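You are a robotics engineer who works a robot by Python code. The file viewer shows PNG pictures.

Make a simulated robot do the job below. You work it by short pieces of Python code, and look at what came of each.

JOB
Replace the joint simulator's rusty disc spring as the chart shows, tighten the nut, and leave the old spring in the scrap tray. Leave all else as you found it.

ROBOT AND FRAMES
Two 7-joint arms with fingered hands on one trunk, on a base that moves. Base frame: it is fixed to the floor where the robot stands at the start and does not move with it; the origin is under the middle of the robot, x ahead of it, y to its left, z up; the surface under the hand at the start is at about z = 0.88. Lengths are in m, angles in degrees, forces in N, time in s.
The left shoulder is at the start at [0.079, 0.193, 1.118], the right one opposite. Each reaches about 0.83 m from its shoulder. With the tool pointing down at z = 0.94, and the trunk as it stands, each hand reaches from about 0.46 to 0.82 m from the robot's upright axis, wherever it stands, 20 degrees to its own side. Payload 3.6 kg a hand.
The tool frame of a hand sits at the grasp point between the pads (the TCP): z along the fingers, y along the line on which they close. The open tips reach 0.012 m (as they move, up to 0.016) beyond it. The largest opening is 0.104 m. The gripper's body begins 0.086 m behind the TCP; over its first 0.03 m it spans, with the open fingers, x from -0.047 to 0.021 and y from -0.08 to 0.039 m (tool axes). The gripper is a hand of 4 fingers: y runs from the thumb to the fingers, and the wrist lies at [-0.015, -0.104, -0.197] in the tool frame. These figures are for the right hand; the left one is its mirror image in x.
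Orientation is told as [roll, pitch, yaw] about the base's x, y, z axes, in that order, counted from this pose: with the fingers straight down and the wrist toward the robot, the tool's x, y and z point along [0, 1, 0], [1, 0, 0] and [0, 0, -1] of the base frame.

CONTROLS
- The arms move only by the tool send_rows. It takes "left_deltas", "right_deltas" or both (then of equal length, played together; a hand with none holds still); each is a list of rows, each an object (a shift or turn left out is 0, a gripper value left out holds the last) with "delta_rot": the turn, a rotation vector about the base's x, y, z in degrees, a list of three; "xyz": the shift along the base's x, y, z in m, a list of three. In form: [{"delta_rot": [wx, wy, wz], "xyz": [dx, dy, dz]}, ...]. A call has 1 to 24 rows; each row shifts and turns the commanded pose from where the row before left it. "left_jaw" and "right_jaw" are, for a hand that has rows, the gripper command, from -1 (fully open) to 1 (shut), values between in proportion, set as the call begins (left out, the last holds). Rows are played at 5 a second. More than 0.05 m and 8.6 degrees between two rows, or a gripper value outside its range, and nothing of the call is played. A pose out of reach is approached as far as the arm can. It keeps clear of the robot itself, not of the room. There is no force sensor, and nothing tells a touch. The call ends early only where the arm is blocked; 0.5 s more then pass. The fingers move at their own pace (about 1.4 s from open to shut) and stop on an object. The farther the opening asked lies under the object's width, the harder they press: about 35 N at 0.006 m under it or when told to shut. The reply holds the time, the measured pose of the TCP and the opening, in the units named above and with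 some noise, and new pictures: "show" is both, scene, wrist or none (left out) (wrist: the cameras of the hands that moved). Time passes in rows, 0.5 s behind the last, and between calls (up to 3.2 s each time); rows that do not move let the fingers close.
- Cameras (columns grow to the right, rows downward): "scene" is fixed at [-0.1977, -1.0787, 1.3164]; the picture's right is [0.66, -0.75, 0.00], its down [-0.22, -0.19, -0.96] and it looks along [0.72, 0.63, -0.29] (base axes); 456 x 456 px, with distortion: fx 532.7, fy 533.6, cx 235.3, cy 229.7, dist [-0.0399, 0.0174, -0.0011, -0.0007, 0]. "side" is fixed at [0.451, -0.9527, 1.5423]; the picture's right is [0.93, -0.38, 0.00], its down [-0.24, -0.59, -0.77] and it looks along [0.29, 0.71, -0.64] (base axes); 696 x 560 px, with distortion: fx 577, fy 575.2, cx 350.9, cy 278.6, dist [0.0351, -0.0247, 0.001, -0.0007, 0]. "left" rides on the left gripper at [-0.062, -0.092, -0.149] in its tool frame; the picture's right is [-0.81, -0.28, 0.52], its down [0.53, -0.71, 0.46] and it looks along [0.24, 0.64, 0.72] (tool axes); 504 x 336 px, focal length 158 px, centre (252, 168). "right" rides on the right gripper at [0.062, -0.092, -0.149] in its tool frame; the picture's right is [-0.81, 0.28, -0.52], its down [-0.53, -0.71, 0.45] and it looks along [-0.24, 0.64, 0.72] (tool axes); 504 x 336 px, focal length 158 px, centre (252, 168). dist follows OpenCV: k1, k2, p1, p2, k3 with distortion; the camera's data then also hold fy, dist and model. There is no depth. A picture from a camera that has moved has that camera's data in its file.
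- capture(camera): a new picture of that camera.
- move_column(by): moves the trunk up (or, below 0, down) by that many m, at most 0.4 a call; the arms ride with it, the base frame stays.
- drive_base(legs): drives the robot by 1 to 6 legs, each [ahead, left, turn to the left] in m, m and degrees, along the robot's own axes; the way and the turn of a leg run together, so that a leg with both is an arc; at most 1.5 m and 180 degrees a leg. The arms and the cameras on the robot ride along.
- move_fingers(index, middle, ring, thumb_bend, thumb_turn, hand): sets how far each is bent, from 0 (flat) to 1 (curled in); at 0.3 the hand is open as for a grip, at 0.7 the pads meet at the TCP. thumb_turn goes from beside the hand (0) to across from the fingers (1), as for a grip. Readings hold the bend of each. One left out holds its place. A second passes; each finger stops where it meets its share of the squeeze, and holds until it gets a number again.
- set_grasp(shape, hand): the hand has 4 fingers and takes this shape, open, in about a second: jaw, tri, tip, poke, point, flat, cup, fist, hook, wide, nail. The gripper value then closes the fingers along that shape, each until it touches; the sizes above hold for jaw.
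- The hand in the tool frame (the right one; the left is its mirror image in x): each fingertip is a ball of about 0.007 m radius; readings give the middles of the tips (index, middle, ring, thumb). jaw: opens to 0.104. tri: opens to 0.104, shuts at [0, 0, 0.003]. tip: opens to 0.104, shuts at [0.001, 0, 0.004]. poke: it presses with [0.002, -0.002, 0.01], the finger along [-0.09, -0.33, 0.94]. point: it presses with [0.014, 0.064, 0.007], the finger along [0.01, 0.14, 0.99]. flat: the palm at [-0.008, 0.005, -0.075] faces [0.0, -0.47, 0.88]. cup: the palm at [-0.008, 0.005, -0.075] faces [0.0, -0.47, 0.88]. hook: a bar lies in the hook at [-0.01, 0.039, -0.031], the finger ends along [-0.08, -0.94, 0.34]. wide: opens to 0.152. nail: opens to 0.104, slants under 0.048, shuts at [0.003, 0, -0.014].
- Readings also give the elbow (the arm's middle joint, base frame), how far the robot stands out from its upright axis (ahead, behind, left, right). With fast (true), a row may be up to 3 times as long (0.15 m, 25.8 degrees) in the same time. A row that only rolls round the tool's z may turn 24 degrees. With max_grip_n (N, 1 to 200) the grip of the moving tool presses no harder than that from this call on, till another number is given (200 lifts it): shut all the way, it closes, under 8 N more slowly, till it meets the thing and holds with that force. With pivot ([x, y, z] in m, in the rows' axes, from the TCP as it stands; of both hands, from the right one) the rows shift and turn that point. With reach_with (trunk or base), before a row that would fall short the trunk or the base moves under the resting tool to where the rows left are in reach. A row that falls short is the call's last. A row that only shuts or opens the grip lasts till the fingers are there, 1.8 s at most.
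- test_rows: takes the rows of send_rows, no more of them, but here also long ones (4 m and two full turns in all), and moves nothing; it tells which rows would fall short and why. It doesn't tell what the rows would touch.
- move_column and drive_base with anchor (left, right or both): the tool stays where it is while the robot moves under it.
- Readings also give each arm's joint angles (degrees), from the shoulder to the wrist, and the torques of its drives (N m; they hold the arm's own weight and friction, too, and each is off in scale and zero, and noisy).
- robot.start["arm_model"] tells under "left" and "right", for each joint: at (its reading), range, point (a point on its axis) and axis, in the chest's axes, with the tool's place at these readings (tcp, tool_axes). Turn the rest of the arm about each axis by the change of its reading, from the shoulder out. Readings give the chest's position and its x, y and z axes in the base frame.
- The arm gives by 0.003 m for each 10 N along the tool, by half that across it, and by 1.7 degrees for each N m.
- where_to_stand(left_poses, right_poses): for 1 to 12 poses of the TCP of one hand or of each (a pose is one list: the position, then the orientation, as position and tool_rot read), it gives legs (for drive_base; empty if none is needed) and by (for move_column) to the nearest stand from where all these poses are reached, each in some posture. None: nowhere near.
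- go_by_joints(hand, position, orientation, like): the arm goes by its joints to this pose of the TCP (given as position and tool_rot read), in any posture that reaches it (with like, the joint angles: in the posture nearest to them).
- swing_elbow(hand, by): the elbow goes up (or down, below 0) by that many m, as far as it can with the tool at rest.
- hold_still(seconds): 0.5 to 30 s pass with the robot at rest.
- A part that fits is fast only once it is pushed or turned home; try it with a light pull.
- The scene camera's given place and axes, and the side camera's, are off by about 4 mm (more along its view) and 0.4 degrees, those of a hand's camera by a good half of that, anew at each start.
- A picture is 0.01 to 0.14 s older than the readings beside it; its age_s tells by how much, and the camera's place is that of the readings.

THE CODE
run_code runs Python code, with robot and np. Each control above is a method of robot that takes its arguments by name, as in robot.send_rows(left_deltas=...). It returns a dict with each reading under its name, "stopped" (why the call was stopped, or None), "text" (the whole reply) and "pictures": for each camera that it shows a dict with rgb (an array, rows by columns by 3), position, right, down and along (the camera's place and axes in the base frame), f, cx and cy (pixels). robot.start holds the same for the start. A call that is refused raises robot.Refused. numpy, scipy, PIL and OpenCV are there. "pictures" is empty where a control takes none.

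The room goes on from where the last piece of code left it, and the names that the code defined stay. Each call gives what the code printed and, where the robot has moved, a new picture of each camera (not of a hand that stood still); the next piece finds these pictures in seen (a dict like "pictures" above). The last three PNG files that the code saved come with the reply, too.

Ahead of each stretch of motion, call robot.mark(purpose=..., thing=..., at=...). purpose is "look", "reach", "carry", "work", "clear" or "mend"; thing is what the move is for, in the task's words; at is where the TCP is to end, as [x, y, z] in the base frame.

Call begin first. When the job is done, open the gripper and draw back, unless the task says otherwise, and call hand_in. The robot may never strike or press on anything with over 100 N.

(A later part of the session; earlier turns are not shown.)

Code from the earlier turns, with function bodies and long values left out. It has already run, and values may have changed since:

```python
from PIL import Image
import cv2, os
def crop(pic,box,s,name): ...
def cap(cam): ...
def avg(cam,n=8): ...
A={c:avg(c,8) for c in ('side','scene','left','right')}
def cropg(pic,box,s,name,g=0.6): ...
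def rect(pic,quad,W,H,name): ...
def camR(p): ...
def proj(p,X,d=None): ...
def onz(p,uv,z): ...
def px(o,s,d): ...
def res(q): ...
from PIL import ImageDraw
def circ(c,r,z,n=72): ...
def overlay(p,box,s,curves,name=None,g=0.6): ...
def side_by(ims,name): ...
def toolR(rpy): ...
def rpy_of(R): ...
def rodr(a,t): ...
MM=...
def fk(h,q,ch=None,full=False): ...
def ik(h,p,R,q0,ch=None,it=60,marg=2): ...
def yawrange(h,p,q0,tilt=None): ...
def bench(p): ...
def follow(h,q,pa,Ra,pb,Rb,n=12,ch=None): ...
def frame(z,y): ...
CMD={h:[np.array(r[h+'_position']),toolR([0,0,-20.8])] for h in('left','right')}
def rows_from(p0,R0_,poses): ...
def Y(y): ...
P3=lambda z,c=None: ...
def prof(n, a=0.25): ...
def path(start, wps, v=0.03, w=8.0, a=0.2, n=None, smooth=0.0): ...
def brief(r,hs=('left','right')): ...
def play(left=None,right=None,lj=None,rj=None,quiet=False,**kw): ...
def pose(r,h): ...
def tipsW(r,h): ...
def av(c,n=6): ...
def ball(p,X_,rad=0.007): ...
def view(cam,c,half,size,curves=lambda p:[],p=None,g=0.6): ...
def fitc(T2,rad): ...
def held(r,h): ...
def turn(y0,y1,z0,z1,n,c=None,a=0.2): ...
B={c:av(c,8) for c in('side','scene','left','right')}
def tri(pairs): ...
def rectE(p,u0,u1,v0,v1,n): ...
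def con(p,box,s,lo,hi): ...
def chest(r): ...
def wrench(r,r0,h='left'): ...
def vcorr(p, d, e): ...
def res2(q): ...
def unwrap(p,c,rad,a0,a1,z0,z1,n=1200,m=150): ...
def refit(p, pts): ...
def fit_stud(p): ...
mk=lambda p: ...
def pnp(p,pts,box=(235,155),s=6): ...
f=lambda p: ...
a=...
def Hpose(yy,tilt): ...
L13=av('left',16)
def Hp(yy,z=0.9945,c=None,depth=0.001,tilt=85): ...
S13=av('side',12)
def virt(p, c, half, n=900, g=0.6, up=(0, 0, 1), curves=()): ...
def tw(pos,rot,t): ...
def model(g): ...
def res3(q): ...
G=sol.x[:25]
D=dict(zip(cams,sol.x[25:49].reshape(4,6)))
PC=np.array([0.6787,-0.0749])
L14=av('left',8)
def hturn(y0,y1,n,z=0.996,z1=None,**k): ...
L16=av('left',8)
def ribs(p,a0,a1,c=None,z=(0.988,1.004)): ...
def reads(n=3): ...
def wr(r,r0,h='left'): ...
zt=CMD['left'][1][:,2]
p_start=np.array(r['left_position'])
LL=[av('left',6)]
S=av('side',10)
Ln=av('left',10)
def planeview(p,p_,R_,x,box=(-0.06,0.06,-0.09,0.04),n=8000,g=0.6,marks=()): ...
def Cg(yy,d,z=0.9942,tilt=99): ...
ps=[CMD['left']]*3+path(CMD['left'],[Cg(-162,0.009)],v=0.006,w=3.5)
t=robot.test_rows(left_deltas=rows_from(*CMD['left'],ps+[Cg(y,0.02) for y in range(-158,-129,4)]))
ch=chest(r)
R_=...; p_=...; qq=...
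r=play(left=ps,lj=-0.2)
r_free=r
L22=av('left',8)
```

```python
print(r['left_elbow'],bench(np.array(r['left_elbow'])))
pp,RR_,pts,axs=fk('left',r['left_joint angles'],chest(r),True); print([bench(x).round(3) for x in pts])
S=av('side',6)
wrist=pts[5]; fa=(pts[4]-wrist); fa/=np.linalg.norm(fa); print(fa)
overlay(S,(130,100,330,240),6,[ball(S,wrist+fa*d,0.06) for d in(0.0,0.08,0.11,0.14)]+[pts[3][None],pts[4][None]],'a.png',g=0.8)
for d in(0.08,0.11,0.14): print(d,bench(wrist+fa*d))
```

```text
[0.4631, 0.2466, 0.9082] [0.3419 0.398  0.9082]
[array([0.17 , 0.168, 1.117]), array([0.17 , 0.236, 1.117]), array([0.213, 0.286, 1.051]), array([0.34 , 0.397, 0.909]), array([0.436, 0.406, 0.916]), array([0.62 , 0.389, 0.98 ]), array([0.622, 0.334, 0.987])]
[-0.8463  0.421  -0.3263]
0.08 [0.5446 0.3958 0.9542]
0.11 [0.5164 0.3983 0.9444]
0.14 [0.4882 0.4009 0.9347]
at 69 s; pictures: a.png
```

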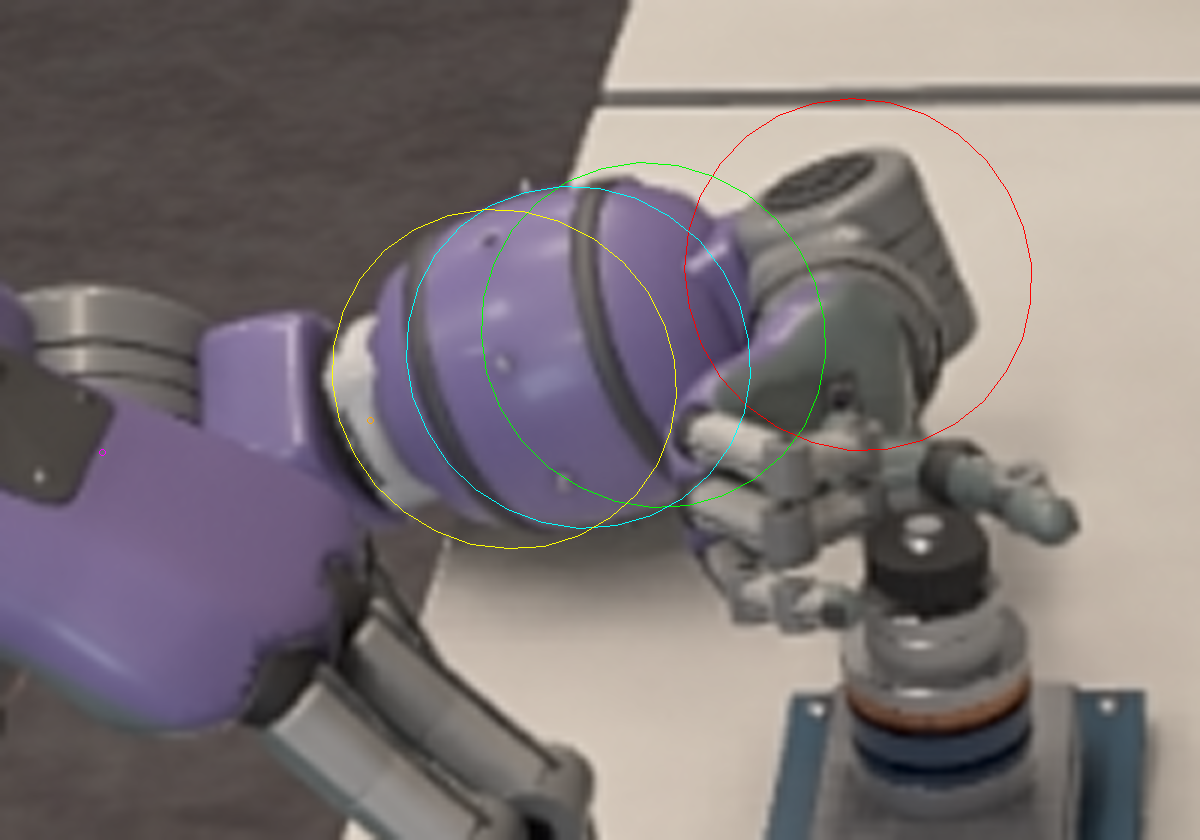

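```python
def swivel(h,p,R,q,ch,dirn=1,steps=60):
    # walk the self-motion, upward for dirn=1; returns the list of postures within the limits
    out=[]; q,e=ik(h,p,R,q,ch,marg=1); prev=None
    for i in range(steps):
        pp,RR,pts,axs=fk(h,q,ch,True); J=np.vstack([np.cross(axs,pp-pts).T,axs.T]); nvec=np.linalg.svd(J)[2][-1]
        if prev is None:
            dz=fk(h,q+nvec,ch,True)[2][3][2]-pts[3][2]; nvec*=np.sign(dz)*dirn
        elif nvec@prev<0: nvec=-nvec
        prev=nvec; q2=q+nvec*3; rg=MM[h]['rg']; out.append(q)
        if (q2<rg[:,0]+1).any() or (q2>rg[:,1]-1).any(): break
        q,e=ik(h,p,R,q2,ch,marg=1)
        if e>.002: break
    return out
def bulb(h,q,ch):
    pts=fk(h,q,ch,True)[2]; fa=pts[4]-pts[5]; fa/=np.linalg.norm(fa); return bench(pts[5]+0.11*fa),bench(pts[3])
q=np.array(r['left_joint angles']); ch=chest(r)
for tilt in(99,95,91):
    for yy in(-162,-150,-138):
        o=swivel('left',*Cg(yy,0.016,tilt=tilt),q,ch); print(tilt,yy,o[-1].round(),[x.round(3) for x in bulb('left',o[-1],ch)])
q2=np.array([100,60,-80,100,-10,40,0.])
for yy in(-162,-140,-110,-95,-80,-65):
    q2,e=ik('left',*Cg(yy,0.016),q2,ch); print('other',yy,q2.round(),round(e,4),[x.round(3) for x in bulb('left',q2,ch)])
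```

```text
99 -162 [  68.   36.  -20.   80.  136.  -77. -171.] [array([0.521, 0.401, 0.951]), array([0.343, 0.411, 0.924])]
99 -150 [  60.   41.  -21.   93.  136.  -58. -171.] [array([0.483, 0.403, 0.95 ]), array([0.308, 0.436, 0.919])]
99 -138 [  55.   46.  -22.  104.  134.  -38. -170.] [array([0.449, 0.398, 0.952]), array([0.281, 0.455, 0.922])]
95 -162 [  71.   41.  -29.   81.  141.  -73. -171.] [array([0.521, 0.411, 0.969]), array([0.344, 0.433, 0.947])]
95 -150 [  65.   48.  -29.   94.  141.  -54. -170.] [array([0.484, 0.413, 0.969]), array([0.311, 0.458, 0.946])]
95 -138 [  61.   53.  -32.  105.  141.  -33. -170.] [array([0.451, 0.408, 0.973]), array([0.286, 0.478, 0.955])]
91 -162 [  77.   46.  -38.   82.  145.  -69. -170.] [array([0.523, 0.418, 0.987]), array([0.346, 0.451, 0.972])]
91 -150 [  72.   53.  -40.   95.  147.  -49. -171.] [array([0.486, 0.42 , 0.99 ]), array([0.315, 0.477, 0.978])]
91 -138 [  69.   59.  -42.  106.  147.  -29. -170.] [array([0.455, 0.414, 0.995]), array([0.293, 0.494, 0.988])]
other -162 [ 93.  54. -72.  80.  -4.  66. -17.] 0.0001 [array([0.526, 0.428, 0.996]), array([0.354, 0.473, 1.027])]
other -140 [ 82.  63. -65. 102.   5.  32. -29.] 0.0001 [array([0.463, 0.42 , 0.993]), array([0.305, 0.502, 1.022])]
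other -110 [ 49.  47. -29. 123.  11. -13. -56.] 0.0 [array([0.401, 0.351, 0.949]), array([0.259, 0.457, 0.914])]
other -95 [ 43.  30. -23. 128.  -4. -30. -60.] 0.0 [array([0.385, 0.288, 0.924]), array([0.249, 0.382, 0.852])]
other -80 [ 41.  12. -22. 127. -24. -40. -63.] 0.0 [array([0.379, 0.217, 0.911]), array([0.244, 0.293, 0.818])]
other -65 [ 39.  -4. -22. 122. -48. -43. -62.] 0.0 [array([0.381, 0.148, 0.908]), array([0.238, 0.203, 0.813])]
at 69 s; pictures: none, as the robot has not moved
```

```python
def Cg(yy,d,z=0.9928,tilt=95): return Hp(yy,z,depth=-d,tilt=tilt)
r=play(left=path(CMD['left'],[Cg(-162,0.010)],v=0.004,w=2.5))
r=robot.swing_elbow(hand='left',by=0.04); brief(r,['left']); print(r['left_elbow'],bulb('left',r['left_joint angles'],chest(r)))
r_free=r
side_by([view('side',P3(1.0),.06,700),view('scene',P3(1.0),.05,700)],'b.png')
```

```text
t 69.5 stopped None
left [0.6806, -0.0824, 0.994] [95.2, 0.1, -162.1] w 0.0625 err mm [-1.2  2.   0.3]
  tips [[-0.0001, 0.0379, 0.0037], [0.0093, -0.0037, -0.0475], [0.0254, -0.0071, -0.0545], [0.0002, -0.0393, 0.0023]] bend [0.46, 0.93, 0.95, 0.45, 1.0]
  q [66.1, 33.4, -13.4, 81.7, 128.4, -80.6, -163.5] tau [14.49, 2.48, 3.7, 4.56, 0.17, 0.94, 0.06]
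t 70.5 stopped None
left [0.6809, -0.0819, 0.9939] [95.2, 0.2, -162.1] w 0.0624 err mm [-0.9  2.5  0.2]
  tips [[-0.0001, 0.0379, 0.0037], [0.0088, -0.0039, -0.0477], [0.0254, -0.0071, -0.0545], [0.0002, -0.0393, 0.0023]] bend [0.46, 0.93, 0.95, 0.45, 1.0]
  q [71.4, 43.9, -30.8, 81.6, 143.9, -72.3, -172.7] tau [15.0, 1.95, 5.84, 3.49, 0.65, 0.95, 0.04]
[0.4743, 0.2929, 0.9539] (array([0.5158, 0.4194, 0.9704]), array([0.3379, 0.4434, 0.953 ]))
at 70 s; pictures: scene, left, side, b.png
```

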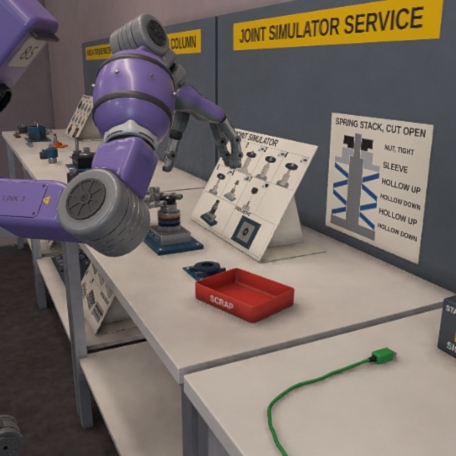

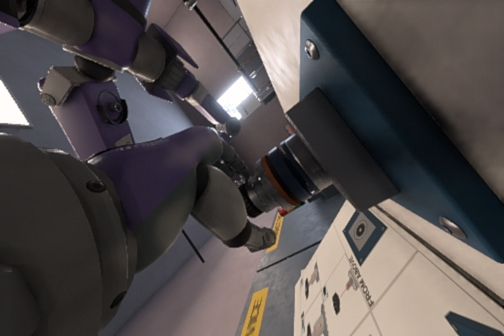

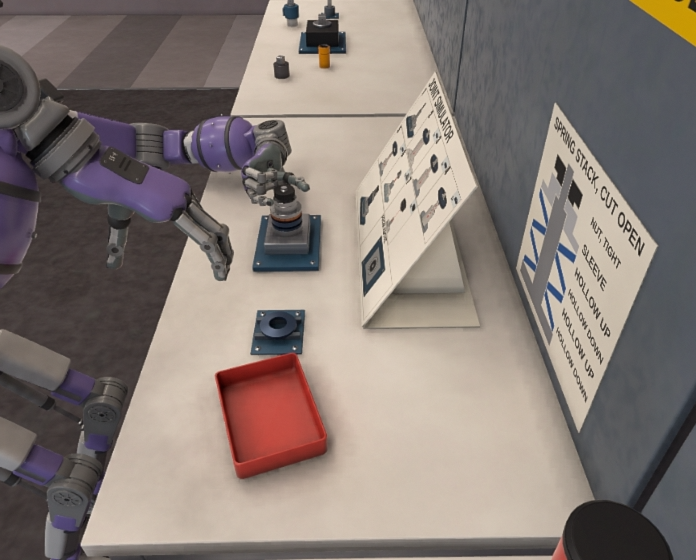

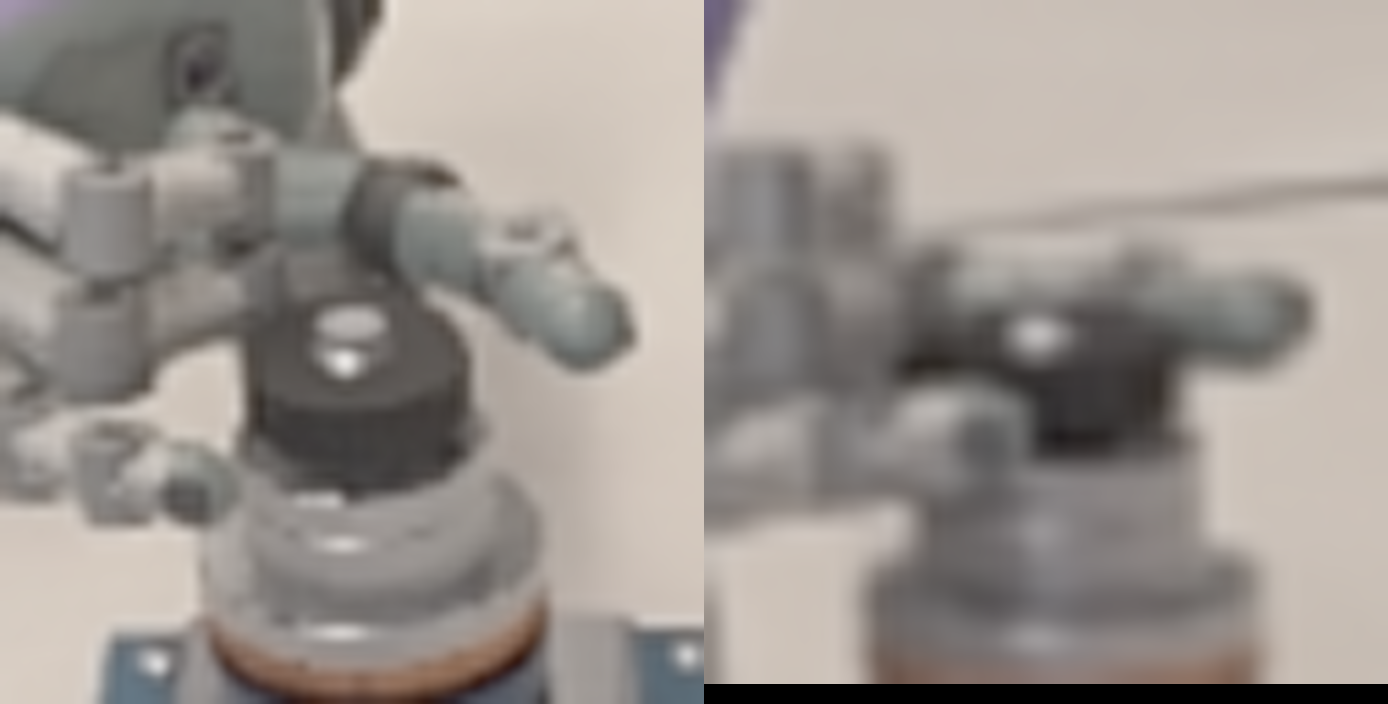

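```python
ps=[Cg(-162,d) for d in(0.011,0.012,0.013,0.014,0.015,0.016,0.017,0.017,0.017,0.017)]
r=play(left=ps,lj=1); wr(r,r_free)
def nut_in_tool(r,h='left',z=0.996):
    p,R=pose(r,h); return R.T@(P3(z)-p)
print(nut_in_tool(r),bulb('left',r['left_joint angles'],chest(r)))
S0=av('side',10); L23=av('left',8); r_g=r
side_by([view('side',P3(1.0),.06,700,p=S0),view('scene',P3(1.0),.05,700)],'b.png')
virt(L23,P3(0.995),0.04,600).save('a.png')
```

```text
t 74.2 stopped None
left [0.6835, -0.0884, 0.9939] [95.3, 0.3, -161.5] w 0.0221 err mm [-0.4  2.6 -0.4]
  tips [[-0.0017, 0.0164, 0.0025], [0.0084, 0.0009, -0.0571], [0.025, -0.0047, -0.0663], [-0.0007, -0.0187, 0.0019]] bend [0.63, 0.99, 1.0, 0.59, 1.0]
  q [67.8, 36.5, -19.3, 81.6, 132.8, -76.4, -166.3] tau [14.41, 1.89, 4.5, 3.35, 0.15, 1.18, 0.13]
dtau [-0.59 -0.06 -1.34 -0.14 -0.5   0.23  0.09] F [-0.8 -2.3 -1.8] M [0.06 0.03 0.45] sd Mz 0.55
[ 0.0034  0.0003 -0.0141] (array([0.5181, 0.4045, 0.9601]), array([0.3411, 0.4162, 0.927 ]))
at 74 s; pictures: scene, left, side, b.png, a.png
```

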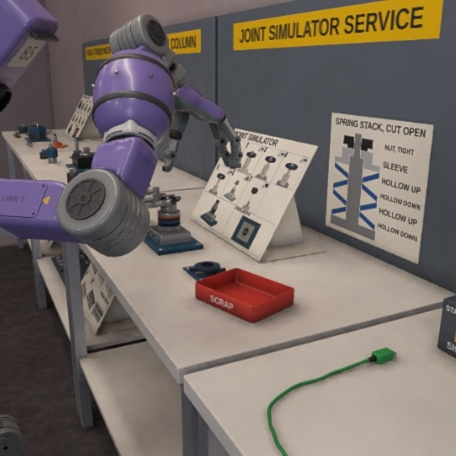

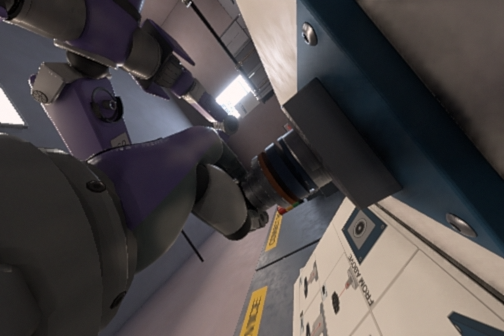

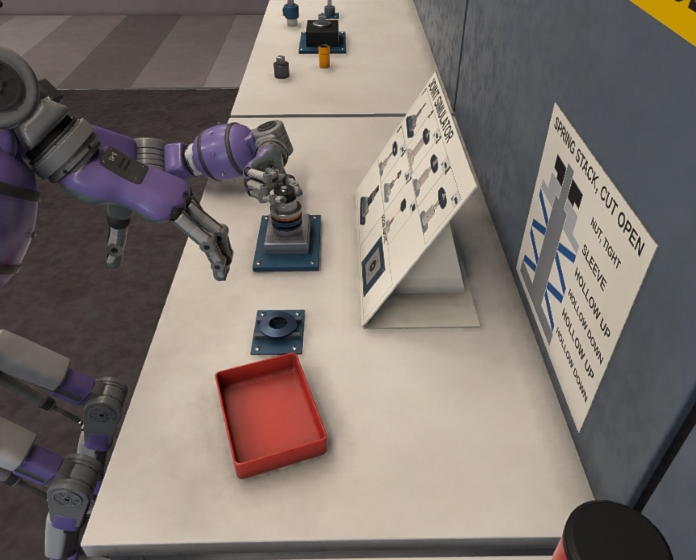

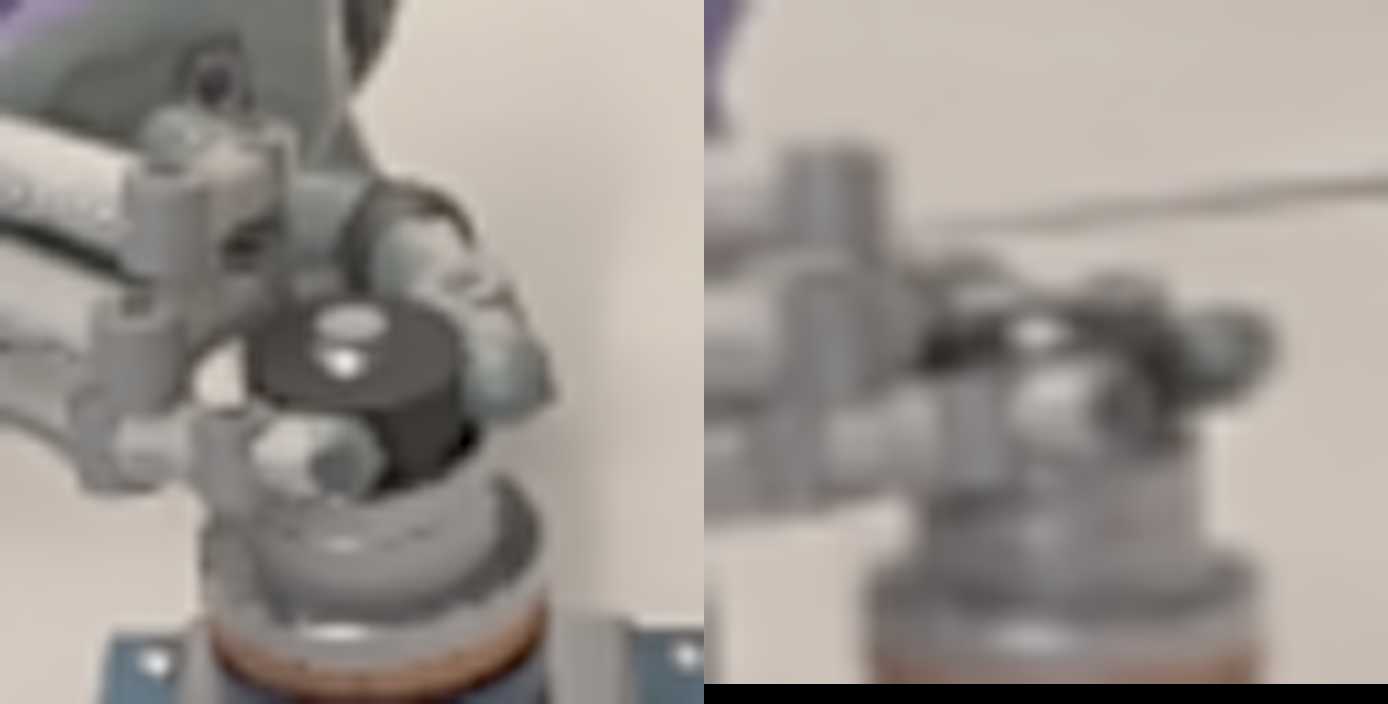

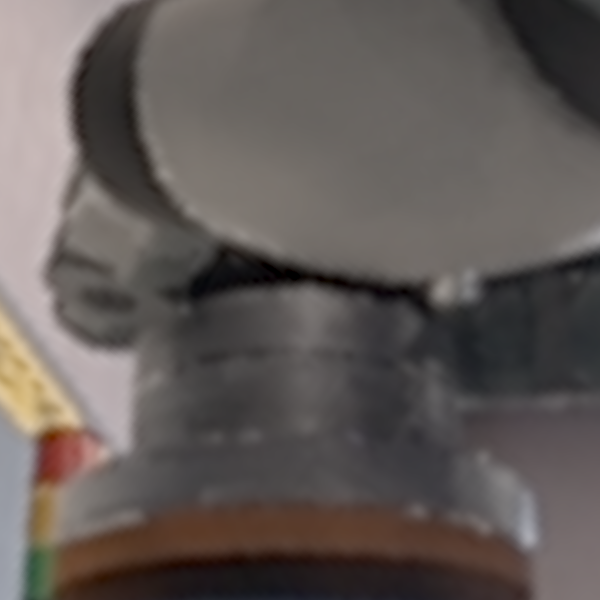

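```python
robot.mark(purpose='work',thing='nut: break loose',at=[*PC,0.994])
ps=[Cg(-162,d,0.9936) for d in(0.020,0.024,0.028,0.029)]
r=play(left=ps); wr(r,r_g); print(nut_in_tool(r),bulb('left',r['left_joint angles'],chest(r))); r_p=r
S1=av('side',16)
side_by([view('side',P3(1.0),.06,700,p=S1),view('scene',P3(1.0),.05,700)],'b.png')
```

```text
t 75.3 stopped None
left [0.6811, -0.0916, 0.9976] [95.4, 0.4, -161.4] w 0.0201 err mm [-6.5 10.8  1.5]
  tips [[-0.0012, 0.0109, 0.0015], [0.0093, -0.0001, -0.0605], [0.0262, -0.004, -0.0658], [-0.0004, -0.0211, 0.002]] bend [0.69, 1.0, 1.0, 0.57, 1.0]
  q [66.9, 33.6, -16.0, 82.0, 129.1, -77.8, -164.6] tau [19.6, -2.09, 4.64, 3.75, 0.05, 3.52, 0.0]
dtau [ 5.19 -3.98  0.14  0.4  -0.1   2.34 -0.13] F [ 13.  -15.9   4.9] M [ 0.26  0.05 -1.24] sd Mz 0.54
[-0.0001 -0.003  -0.0167] (array([0.5168, 0.3977, 0.9549]), array([0.3407, 0.406 , 0.9167]))
at 75 s; pictures: scene, left, side, b.png
```

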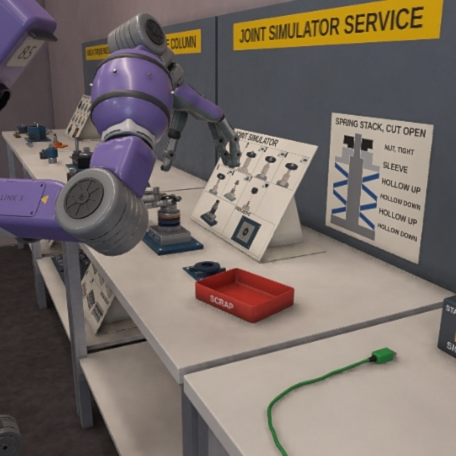

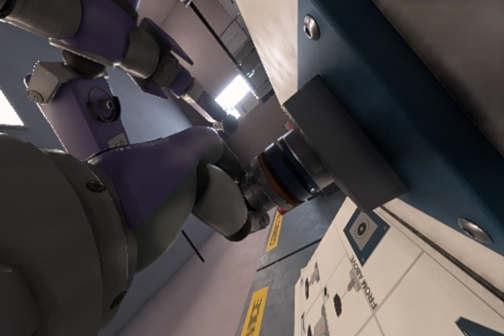

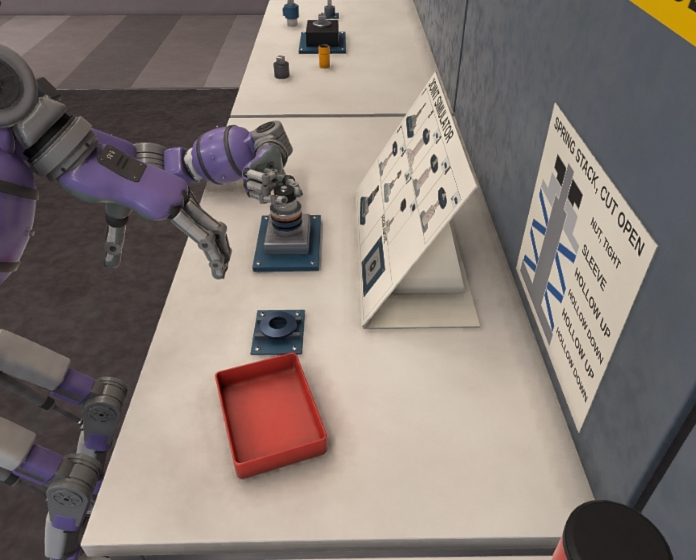

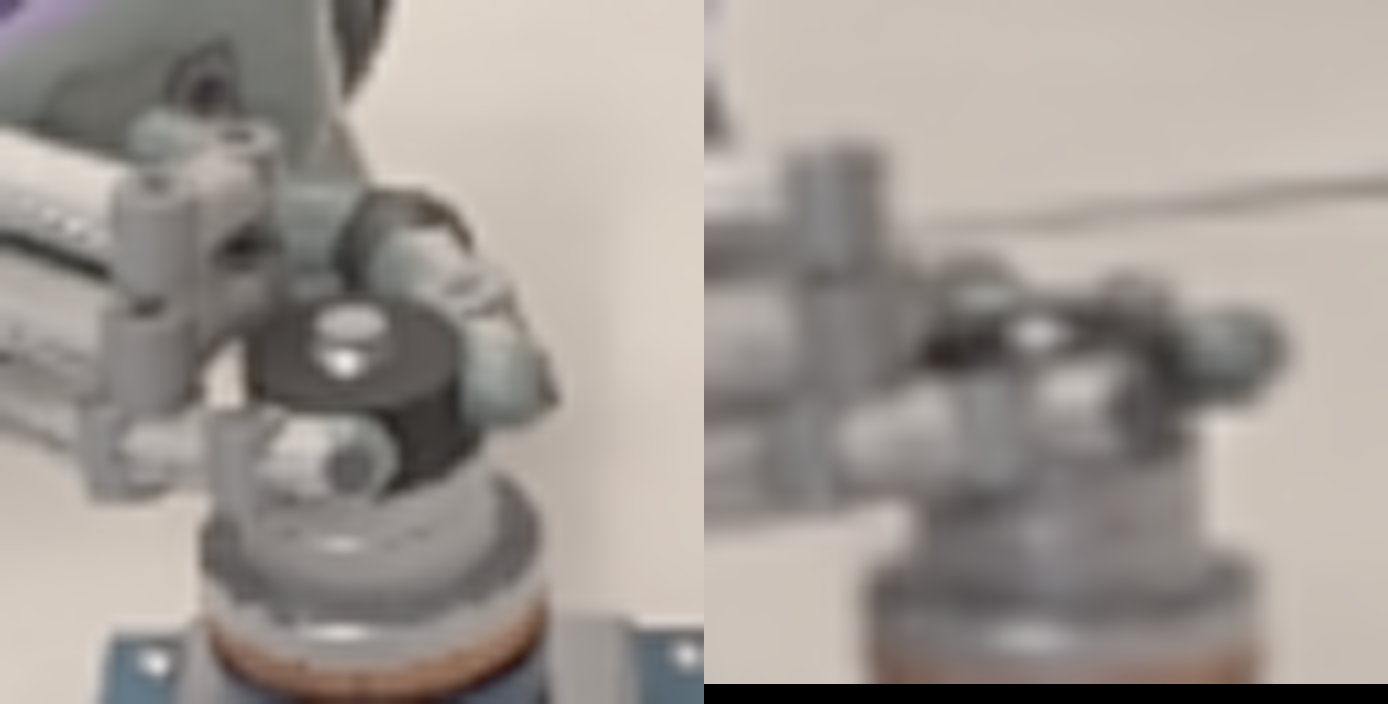

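```python
ps=[Cg(-162+21*t,0.030,0.9936-0.005*min(1,(i+1)/2),95-1.5*t) for i,t in enumerate(prof(8,0.3))]
r=play(left=ps); wr(r,r_p); print(nut_in_tool(r),bulb('left',r['left_joint angles'],chest(r)))
S2=av('side',16); L24=av('left',8)
side_by([view('side',P3(1.0),.06,700,p=S2),view('scene',P3(1.0),.05,700)],'b.png')
side_by([con(p,(270,182,300,208),15,8,40) for p in(A['side'],S1,S2)],'a.png')
virt(L24,P3(0.995),0.04,600).save('c.png')
```

```text
t 77.3 stopped None
left [0.688, -0.093, 0.997] [94.0, 0.3, -142.0] w 0.0187 err mm [-9.5  5.2  6.6]
  tips [[-0.0021, 0.0083, 0.0011], [0.0088, -0.0016, -0.0628], [0.0262, -0.004, -0.0658], [-0.0009, -0.0189, 0.0014]] bend [0.71, 1.0, 1.0, 0.58, 1.0]
  q [55.4, 36.9, -12.8, 101.3, 117.3, -52.3, -153.9] tau [10.51, 3.84, 4.12, -5.31, -2.94, 2.61, 0.14]
dtau [-9.09  5.93 -0.52 -9.06 -2.99 -0.91  0.14] F [  9.   15.4 -18.1] M [-0.09 -0.41 -1.48] sd Mz 0.42
[ 0.0004 -0.0038 -0.02  ] (array([0.4624, 0.3844, 0.9519]), array([0.2937, 0.4188, 0.8978]))
at 77 s; pictures: scene, left, side, b.png, a.png, c.png
```

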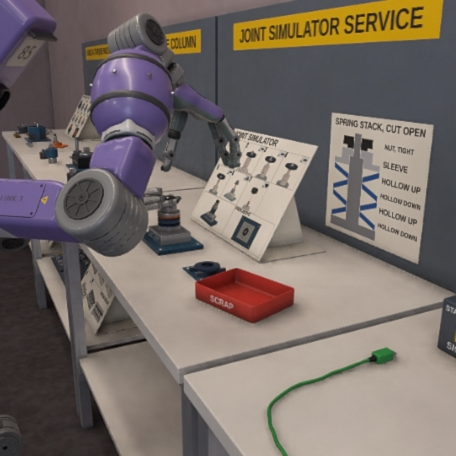

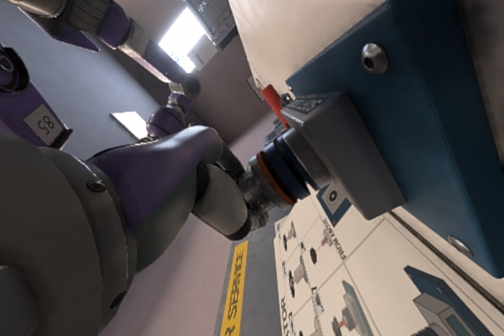

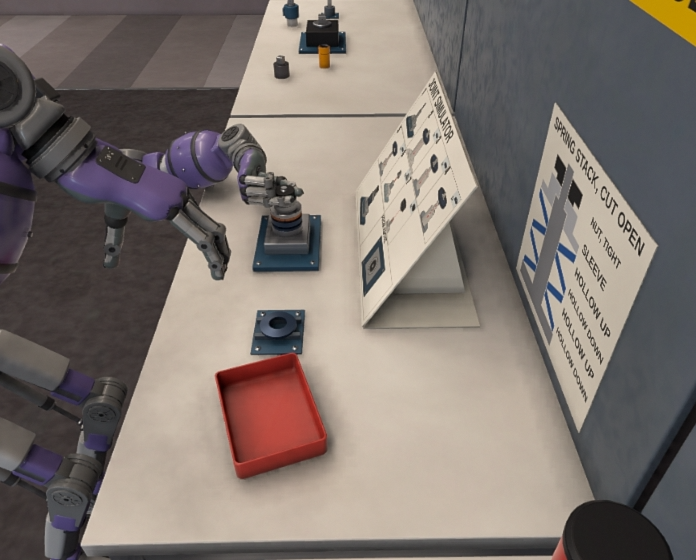

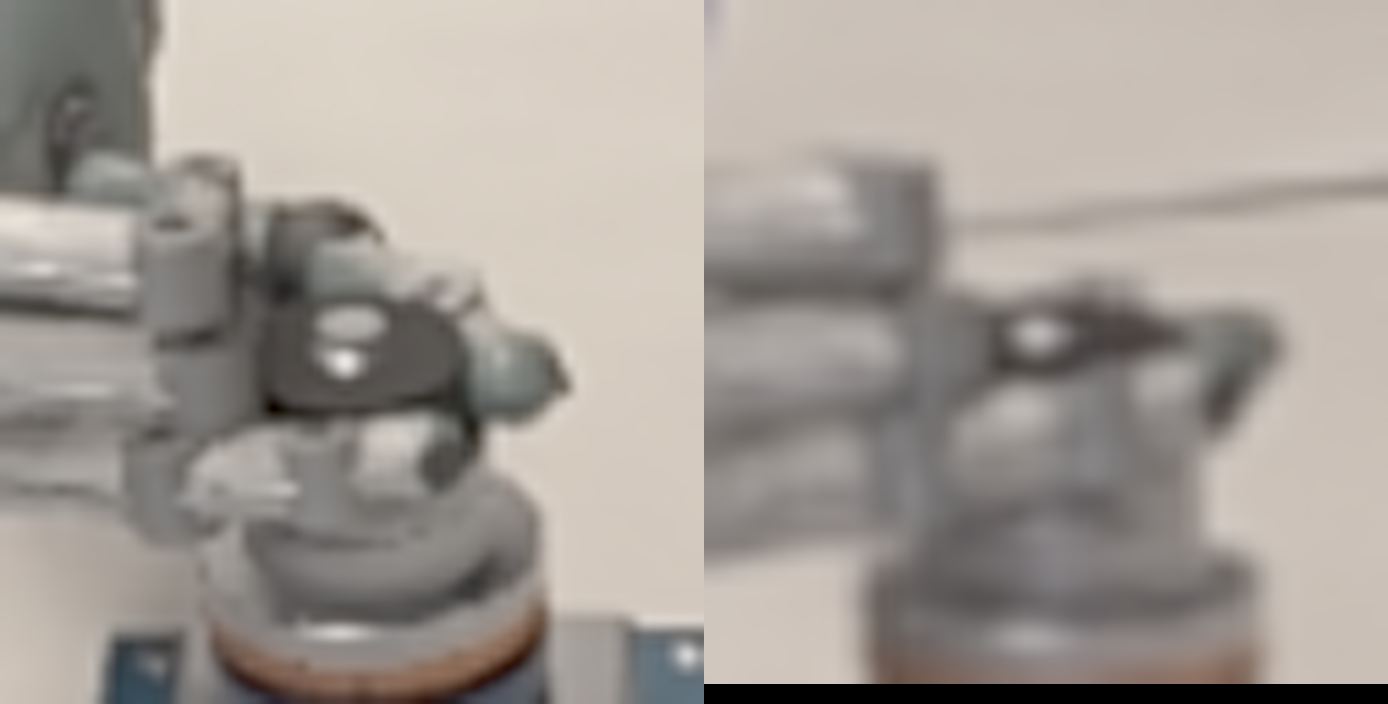

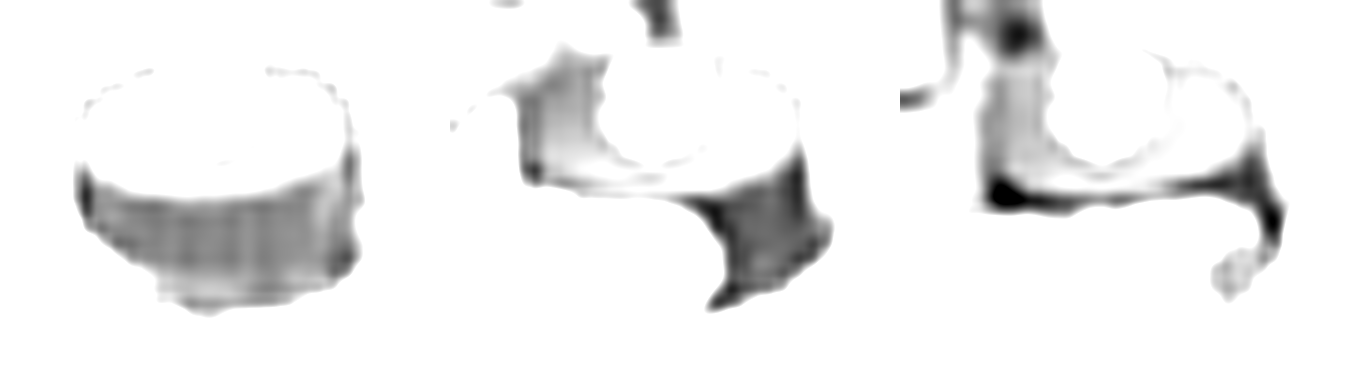

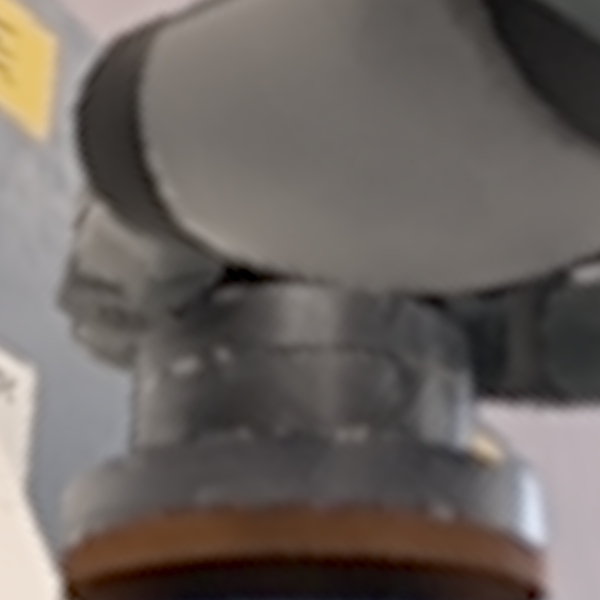

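```python
robot.mark(purpose='clear',thing='nut: let go to see the ribs',at=[*PC,0.997])
ps=[Cg(-141,0.024,0.992,93.5),Cg(-141,0.018,0.995,93.5),Cg(-141,0.014,0.996,93),Cg(-141,0.010,0.997,91),Cg(-141,0.005,0.997,88),Cg(-141,0.001,0.997,86),Cg(-141,0.0,0.997,85)]
r=play(left=ps[:2],quiet=True)
r=play(left=ps[2:],lj=-0.2); r_free=r; print(nut_in_tool(r),bulb('left',r['left_joint angles'],chest(r)))
L25=av('left',12); S3=av('side',16)
side_by([virt(p,P3(0.985,G),0.03,480) for p in(L14,L16,L25)],'b.png')
U=[ribs(p,30,190) for p in(L13,L14,L16,L25)]
Image.fromarray(np.clip((np.vstack(U)-0)*7,0,255).astype(np.uint8)).save('a.png')
side_by([con(p,(270,182,300,208),15,8,40) for p in(A['side'],S13,S3)],'c.png')
```

```text
t 79.5 stopped None
left [0.6798, -0.0746, 0.9983] [85.0, -0.1, -140.7] w 0.0636 err mm [1.1 0.3 1.3]
  tips [[-0.0011, 0.0397, 0.0044], [0.0087, -0.0037, -0.0473], [0.0249, -0.0076, -0.0559], [0.0003, -0.0404, 0.0033]] bend [0.44, 0.93, 0.95, 0.46, 1.0]
  q [56.3, 45.6, -14.9, 107.5, 114.7, -49.6, -139.6] tau [12.33, 4.87, 7.47, 3.33, 0.87, 0.47, 0.01]
[-0.0023  0.001  -0.0003] (array([0.451 , 0.4061, 0.9833]), array([0.2876, 0.4553, 0.9248]))
at 79 s; pictures: scene, right, left, side, b.png, a.png, c.png
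```

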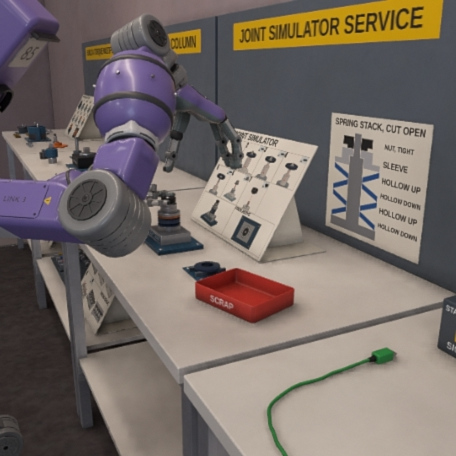

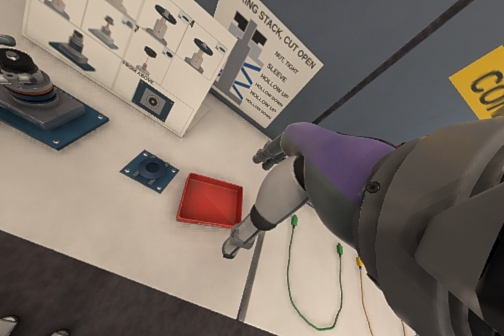

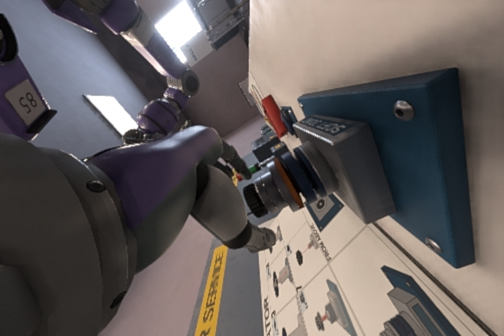

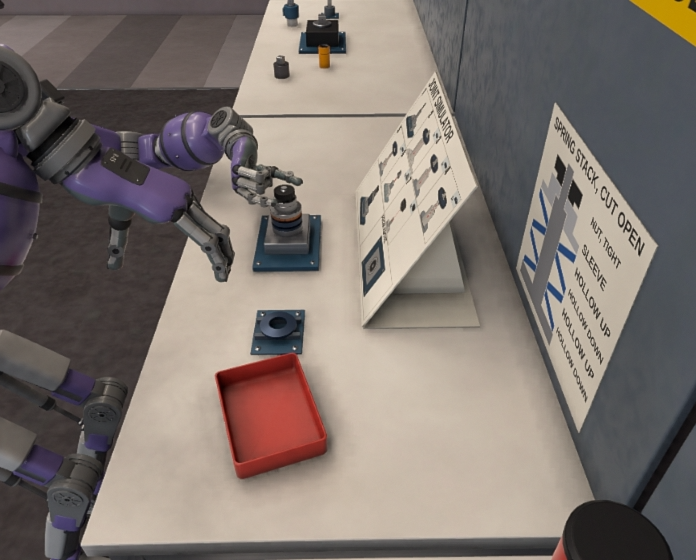

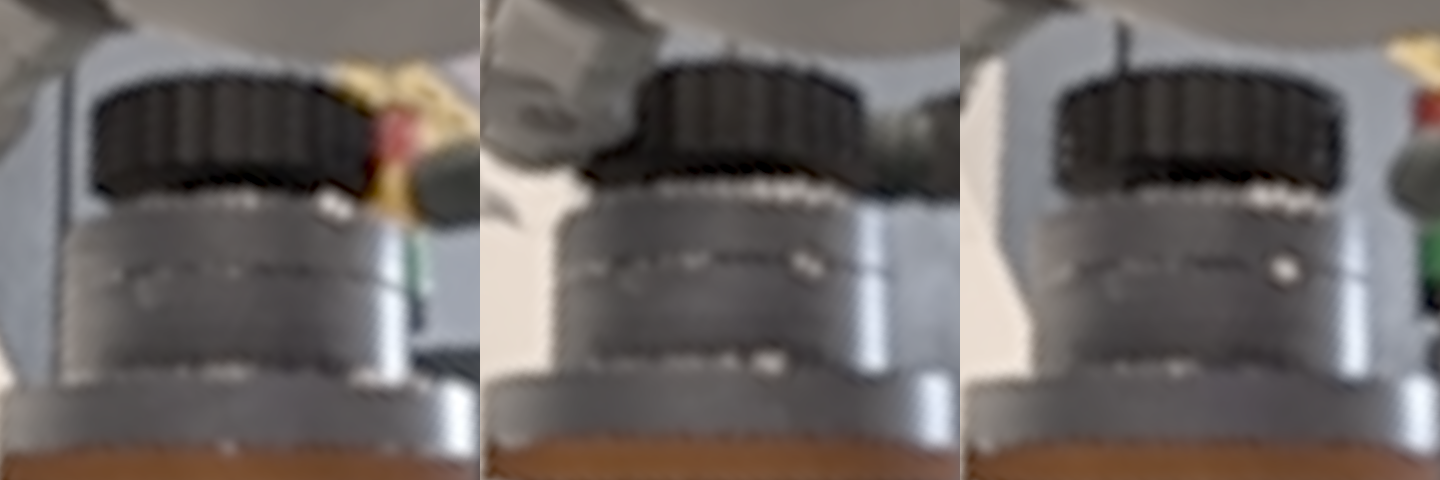

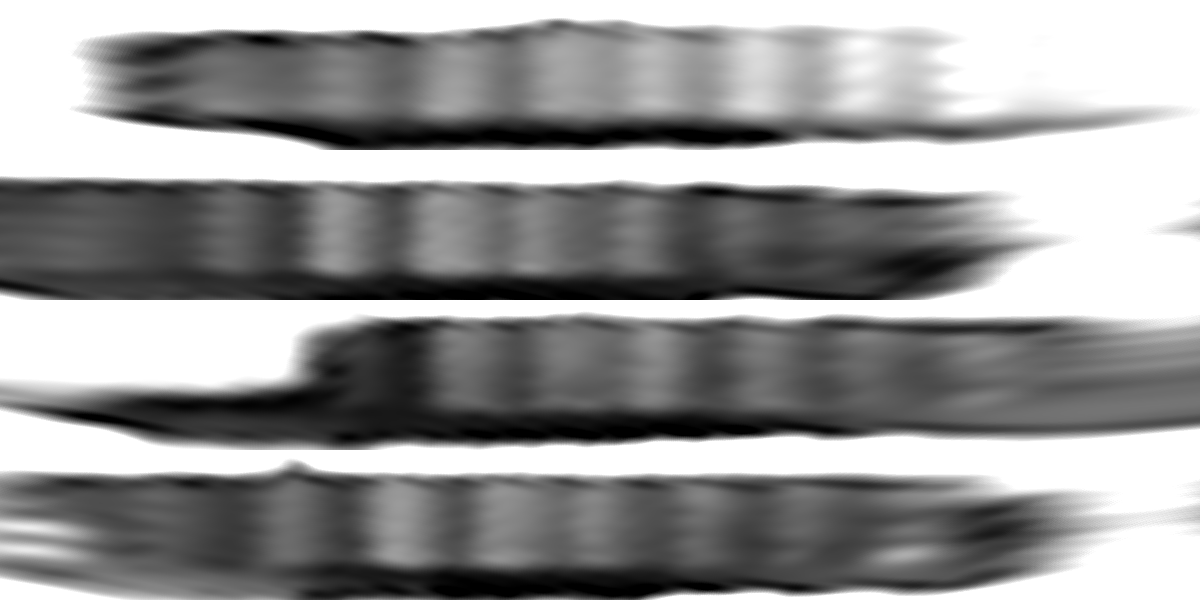

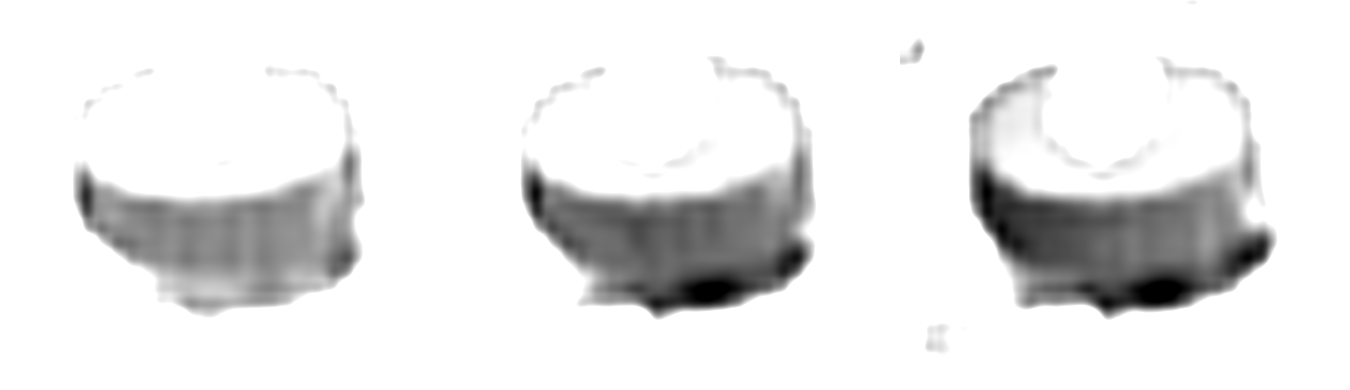

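```python
S3=av('side',40)
def sideribs(p):
    u=unwrap(p,G[:2],.018,-175,-45,.9935,.9995,n=520,m=20); return u.mean(0)
import matplotlib; matplotlib.use('Agg'); import matplotlib.pyplot as plt
a=np.linspace(-175,-45,520); plt.figure(figsize=(12,5))
for nm,p in(('start',A['side']),('B',B['side']),('S13',S13),('now',S3)):
    pp=dict(p); pp['corr']=D['side']; s=sideribs(pp); s=s/cv2.GaussianBlur(s[None],(0,0),30)[0]; plt.plot(a,s,label=nm)
    m=(a>-135)&(a<-80); z=np.sum(((s-1)*np.exp(1j*a*2*np.pi/13.85))[m]*np.hanning(m.sum())); print(nm,round(abs(z)/m.sum(),4),round(np.angle(z)/2/np.pi*13.85,1))
plt.legend(); plt.ylim(.85,1.15); plt.savefig('a.png'); plt.close()
```

```text
Traceback (most recent call last):
  File "code58", line 5, in <module>
    import matplotlib; matplotlib.use('Agg'); import matplotlib.pyplot as plt
    ^^^^^^^^^^^^^^^^^
ModuleNotFoundError: No module named 'matplotlib'
at 79 s; pictures: none, as the robot has not moved
```

```python
a=np.linspace(-175,-45,520)
def sidephase(p,show=None):
    pp=dict(p); pp['corr']=D['side']; s=sideribs(pp); s=s/cv2.GaussianBlur(s[None],(0,0),30)[0]
    m=(a>-135)&(a<-80); z=np.sum(((s-1)*np.exp(1j*a*2*np.pi/13.85))[m]*np.hanning(m.sum()))
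    if show is not None: show.append(np.tile(np.clip((s-1)*1500+128,0,255),(60,1)))
    return round(abs(z)/m.sum(),4),round(np.angle(z)/2/np.pi*13.85,1)
sh=[]
for nm,p in(('start',A['side']),('B',B['side']),('S13',S13),('now',S3)): print(nm,sidephase(p,sh))
Image.fromarray(np.vstack(sh).astype(np.uint8)).resize((1040,480)).save('a.png')
def topedge(p):
    # sub-pixel row of the nut's far top edge, left of the stud
    f=p['f32'].mean(2); out=[]
    for x in(277,278,279,280):
        c=f[182:190,x]; hi=c[:2].mean(); lo=np.median(f[189:192,x]); out.append(182+((c-lo)/(hi-lo)).sum())
    return np.round(out,2)
for nm,p in(('start',A['side']),('B',B['side']),('S13',S13),('now',S3)): print(nm,topedge(p))
```

```text
start (np.float64(0.0074), np.float64(2.1))
B (np.float64(0.0104), np.float64(1.7))
S13 (np.float64(0.0077), np.float64(2.7))
now (np.float64(0.0061), np.float64(-3.1))
start [186.2  185.86 185.38 184.86]
B [186.19 185.86 185.39 185.01]
S13 [186.21 185.86 185.3  184.84]
now [186.26 185.73 185.35 184.74]
at 79 s; pictures: a.png
```

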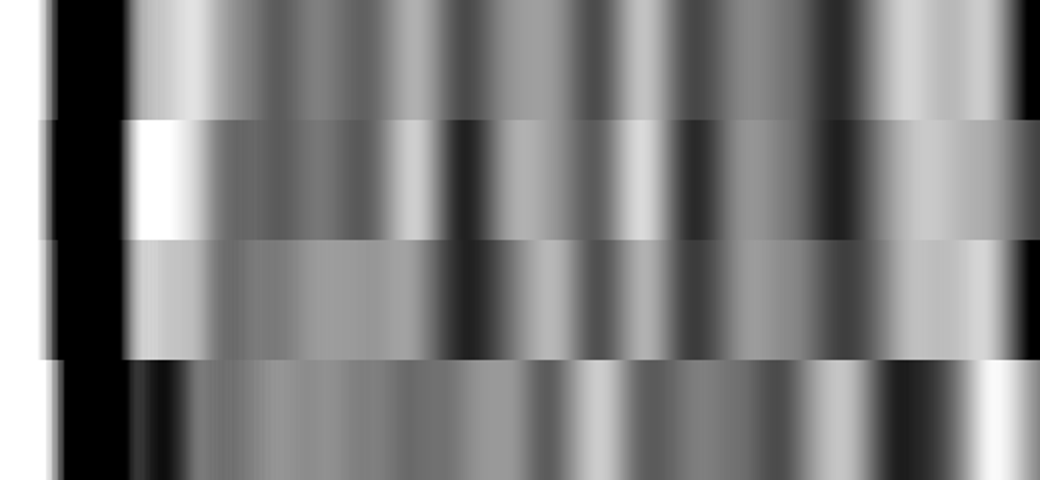

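```python
robot.mark(purpose='reach',thing='nut: next stroke',at=[*PC,0.996])
r=play(left=hturn(-141,-162,5,z=0.997,z1=0.9955,depth=0.002),lj=-0.05); r_free=r; print(nut_in_tool(r),bulb('left',r['left_joint angles'],chest(r)))
r=play(left=[CMD['left']],lj=1,quiet=True)
La=av('left',8); Sa=av('side',24)
robot.mark(purpose='work',thing='nut: unscrew',at=[*PC,0.996])
r=play(left=hturn(-162,-155,4,z=0.9955,depth=0.002)); print(nut_in_tool(r))
Lb=av('left',8); Sb=av('side',24)
side_by([cropg(p,(235,170,285,220),14,None,0.4) for p in(La,Lb)],'a.png')
U=[ribs(p,30,190) for p in(L25,La,Lb)]
Image.fromarray(np.clip((np.vstack(U)-0)*7,0,255).astype(np.uint8)).save('b.png')
sh=[]; print(sidephase(S3,sh),sidephase(Sa,sh),sidephase(Sb,sh)); Image.fromarray(np.vstack(sh).astype(np.uint8)).resize((1040,360)).save('c.png')
```

```text
t 81.0 stopped None
left [0.6773, -0.0713, 0.997] [85.0, -0.2, -162.0] w 0.0531 err mm [-0.8  1.7  1.3]
  tips [[-0.0002, 0.0341, 0.0046], [0.0087, -0.0034, -0.0463], [0.0247, -0.0074, -0.0552], [0.0007, -0.0346, 0.0035]] bend [0.49, 0.93, 0.95, 0.51, 1.0]
  q [69.6, 39.9, -18.9, 85.1, 128.0, -78.8, -154.0] tau [14.28, 4.67, 6.24, 3.92, 1.17, 0.4, 0.03]
[-0.0007 -0.0002  0.0039] (array([0.5163, 0.417 , 0.9878]), array([0.3425, 0.4308, 0.9414]))
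t 83.8 stopped None
left [0.6791, -0.0726, 0.9972] [84.9, -0.1, -155.7] w 0.0281 err mm [1.2 0.5 1.5]
  tips [[-0.0002, 0.0231, 0.0031], [0.0087, -0.0032, -0.0582], [0.0252, -0.0042, -0.066], [-0.0002, -0.0219, 0.0027]] bend [0.58, 1.0, 1.0, 0.58, 1.0]
  q [65.0, 41.7, -16.9, 92.4, 125.2, -70.2, -150.6] tau [13.02, 4.97, 6.86, 4.86, 1.11, 0.42, 0.14]
[-0.001   0.0013  0.002 ]
(np.float64(0.0061), np.float64(-3.1)) (np.float64(0.0049), np.float64(-4.0)) (np.float64(0.0036), np.float64(-4.5))
at 84 s; pictures: scene, left, side, a.png, b.png, c.png
```

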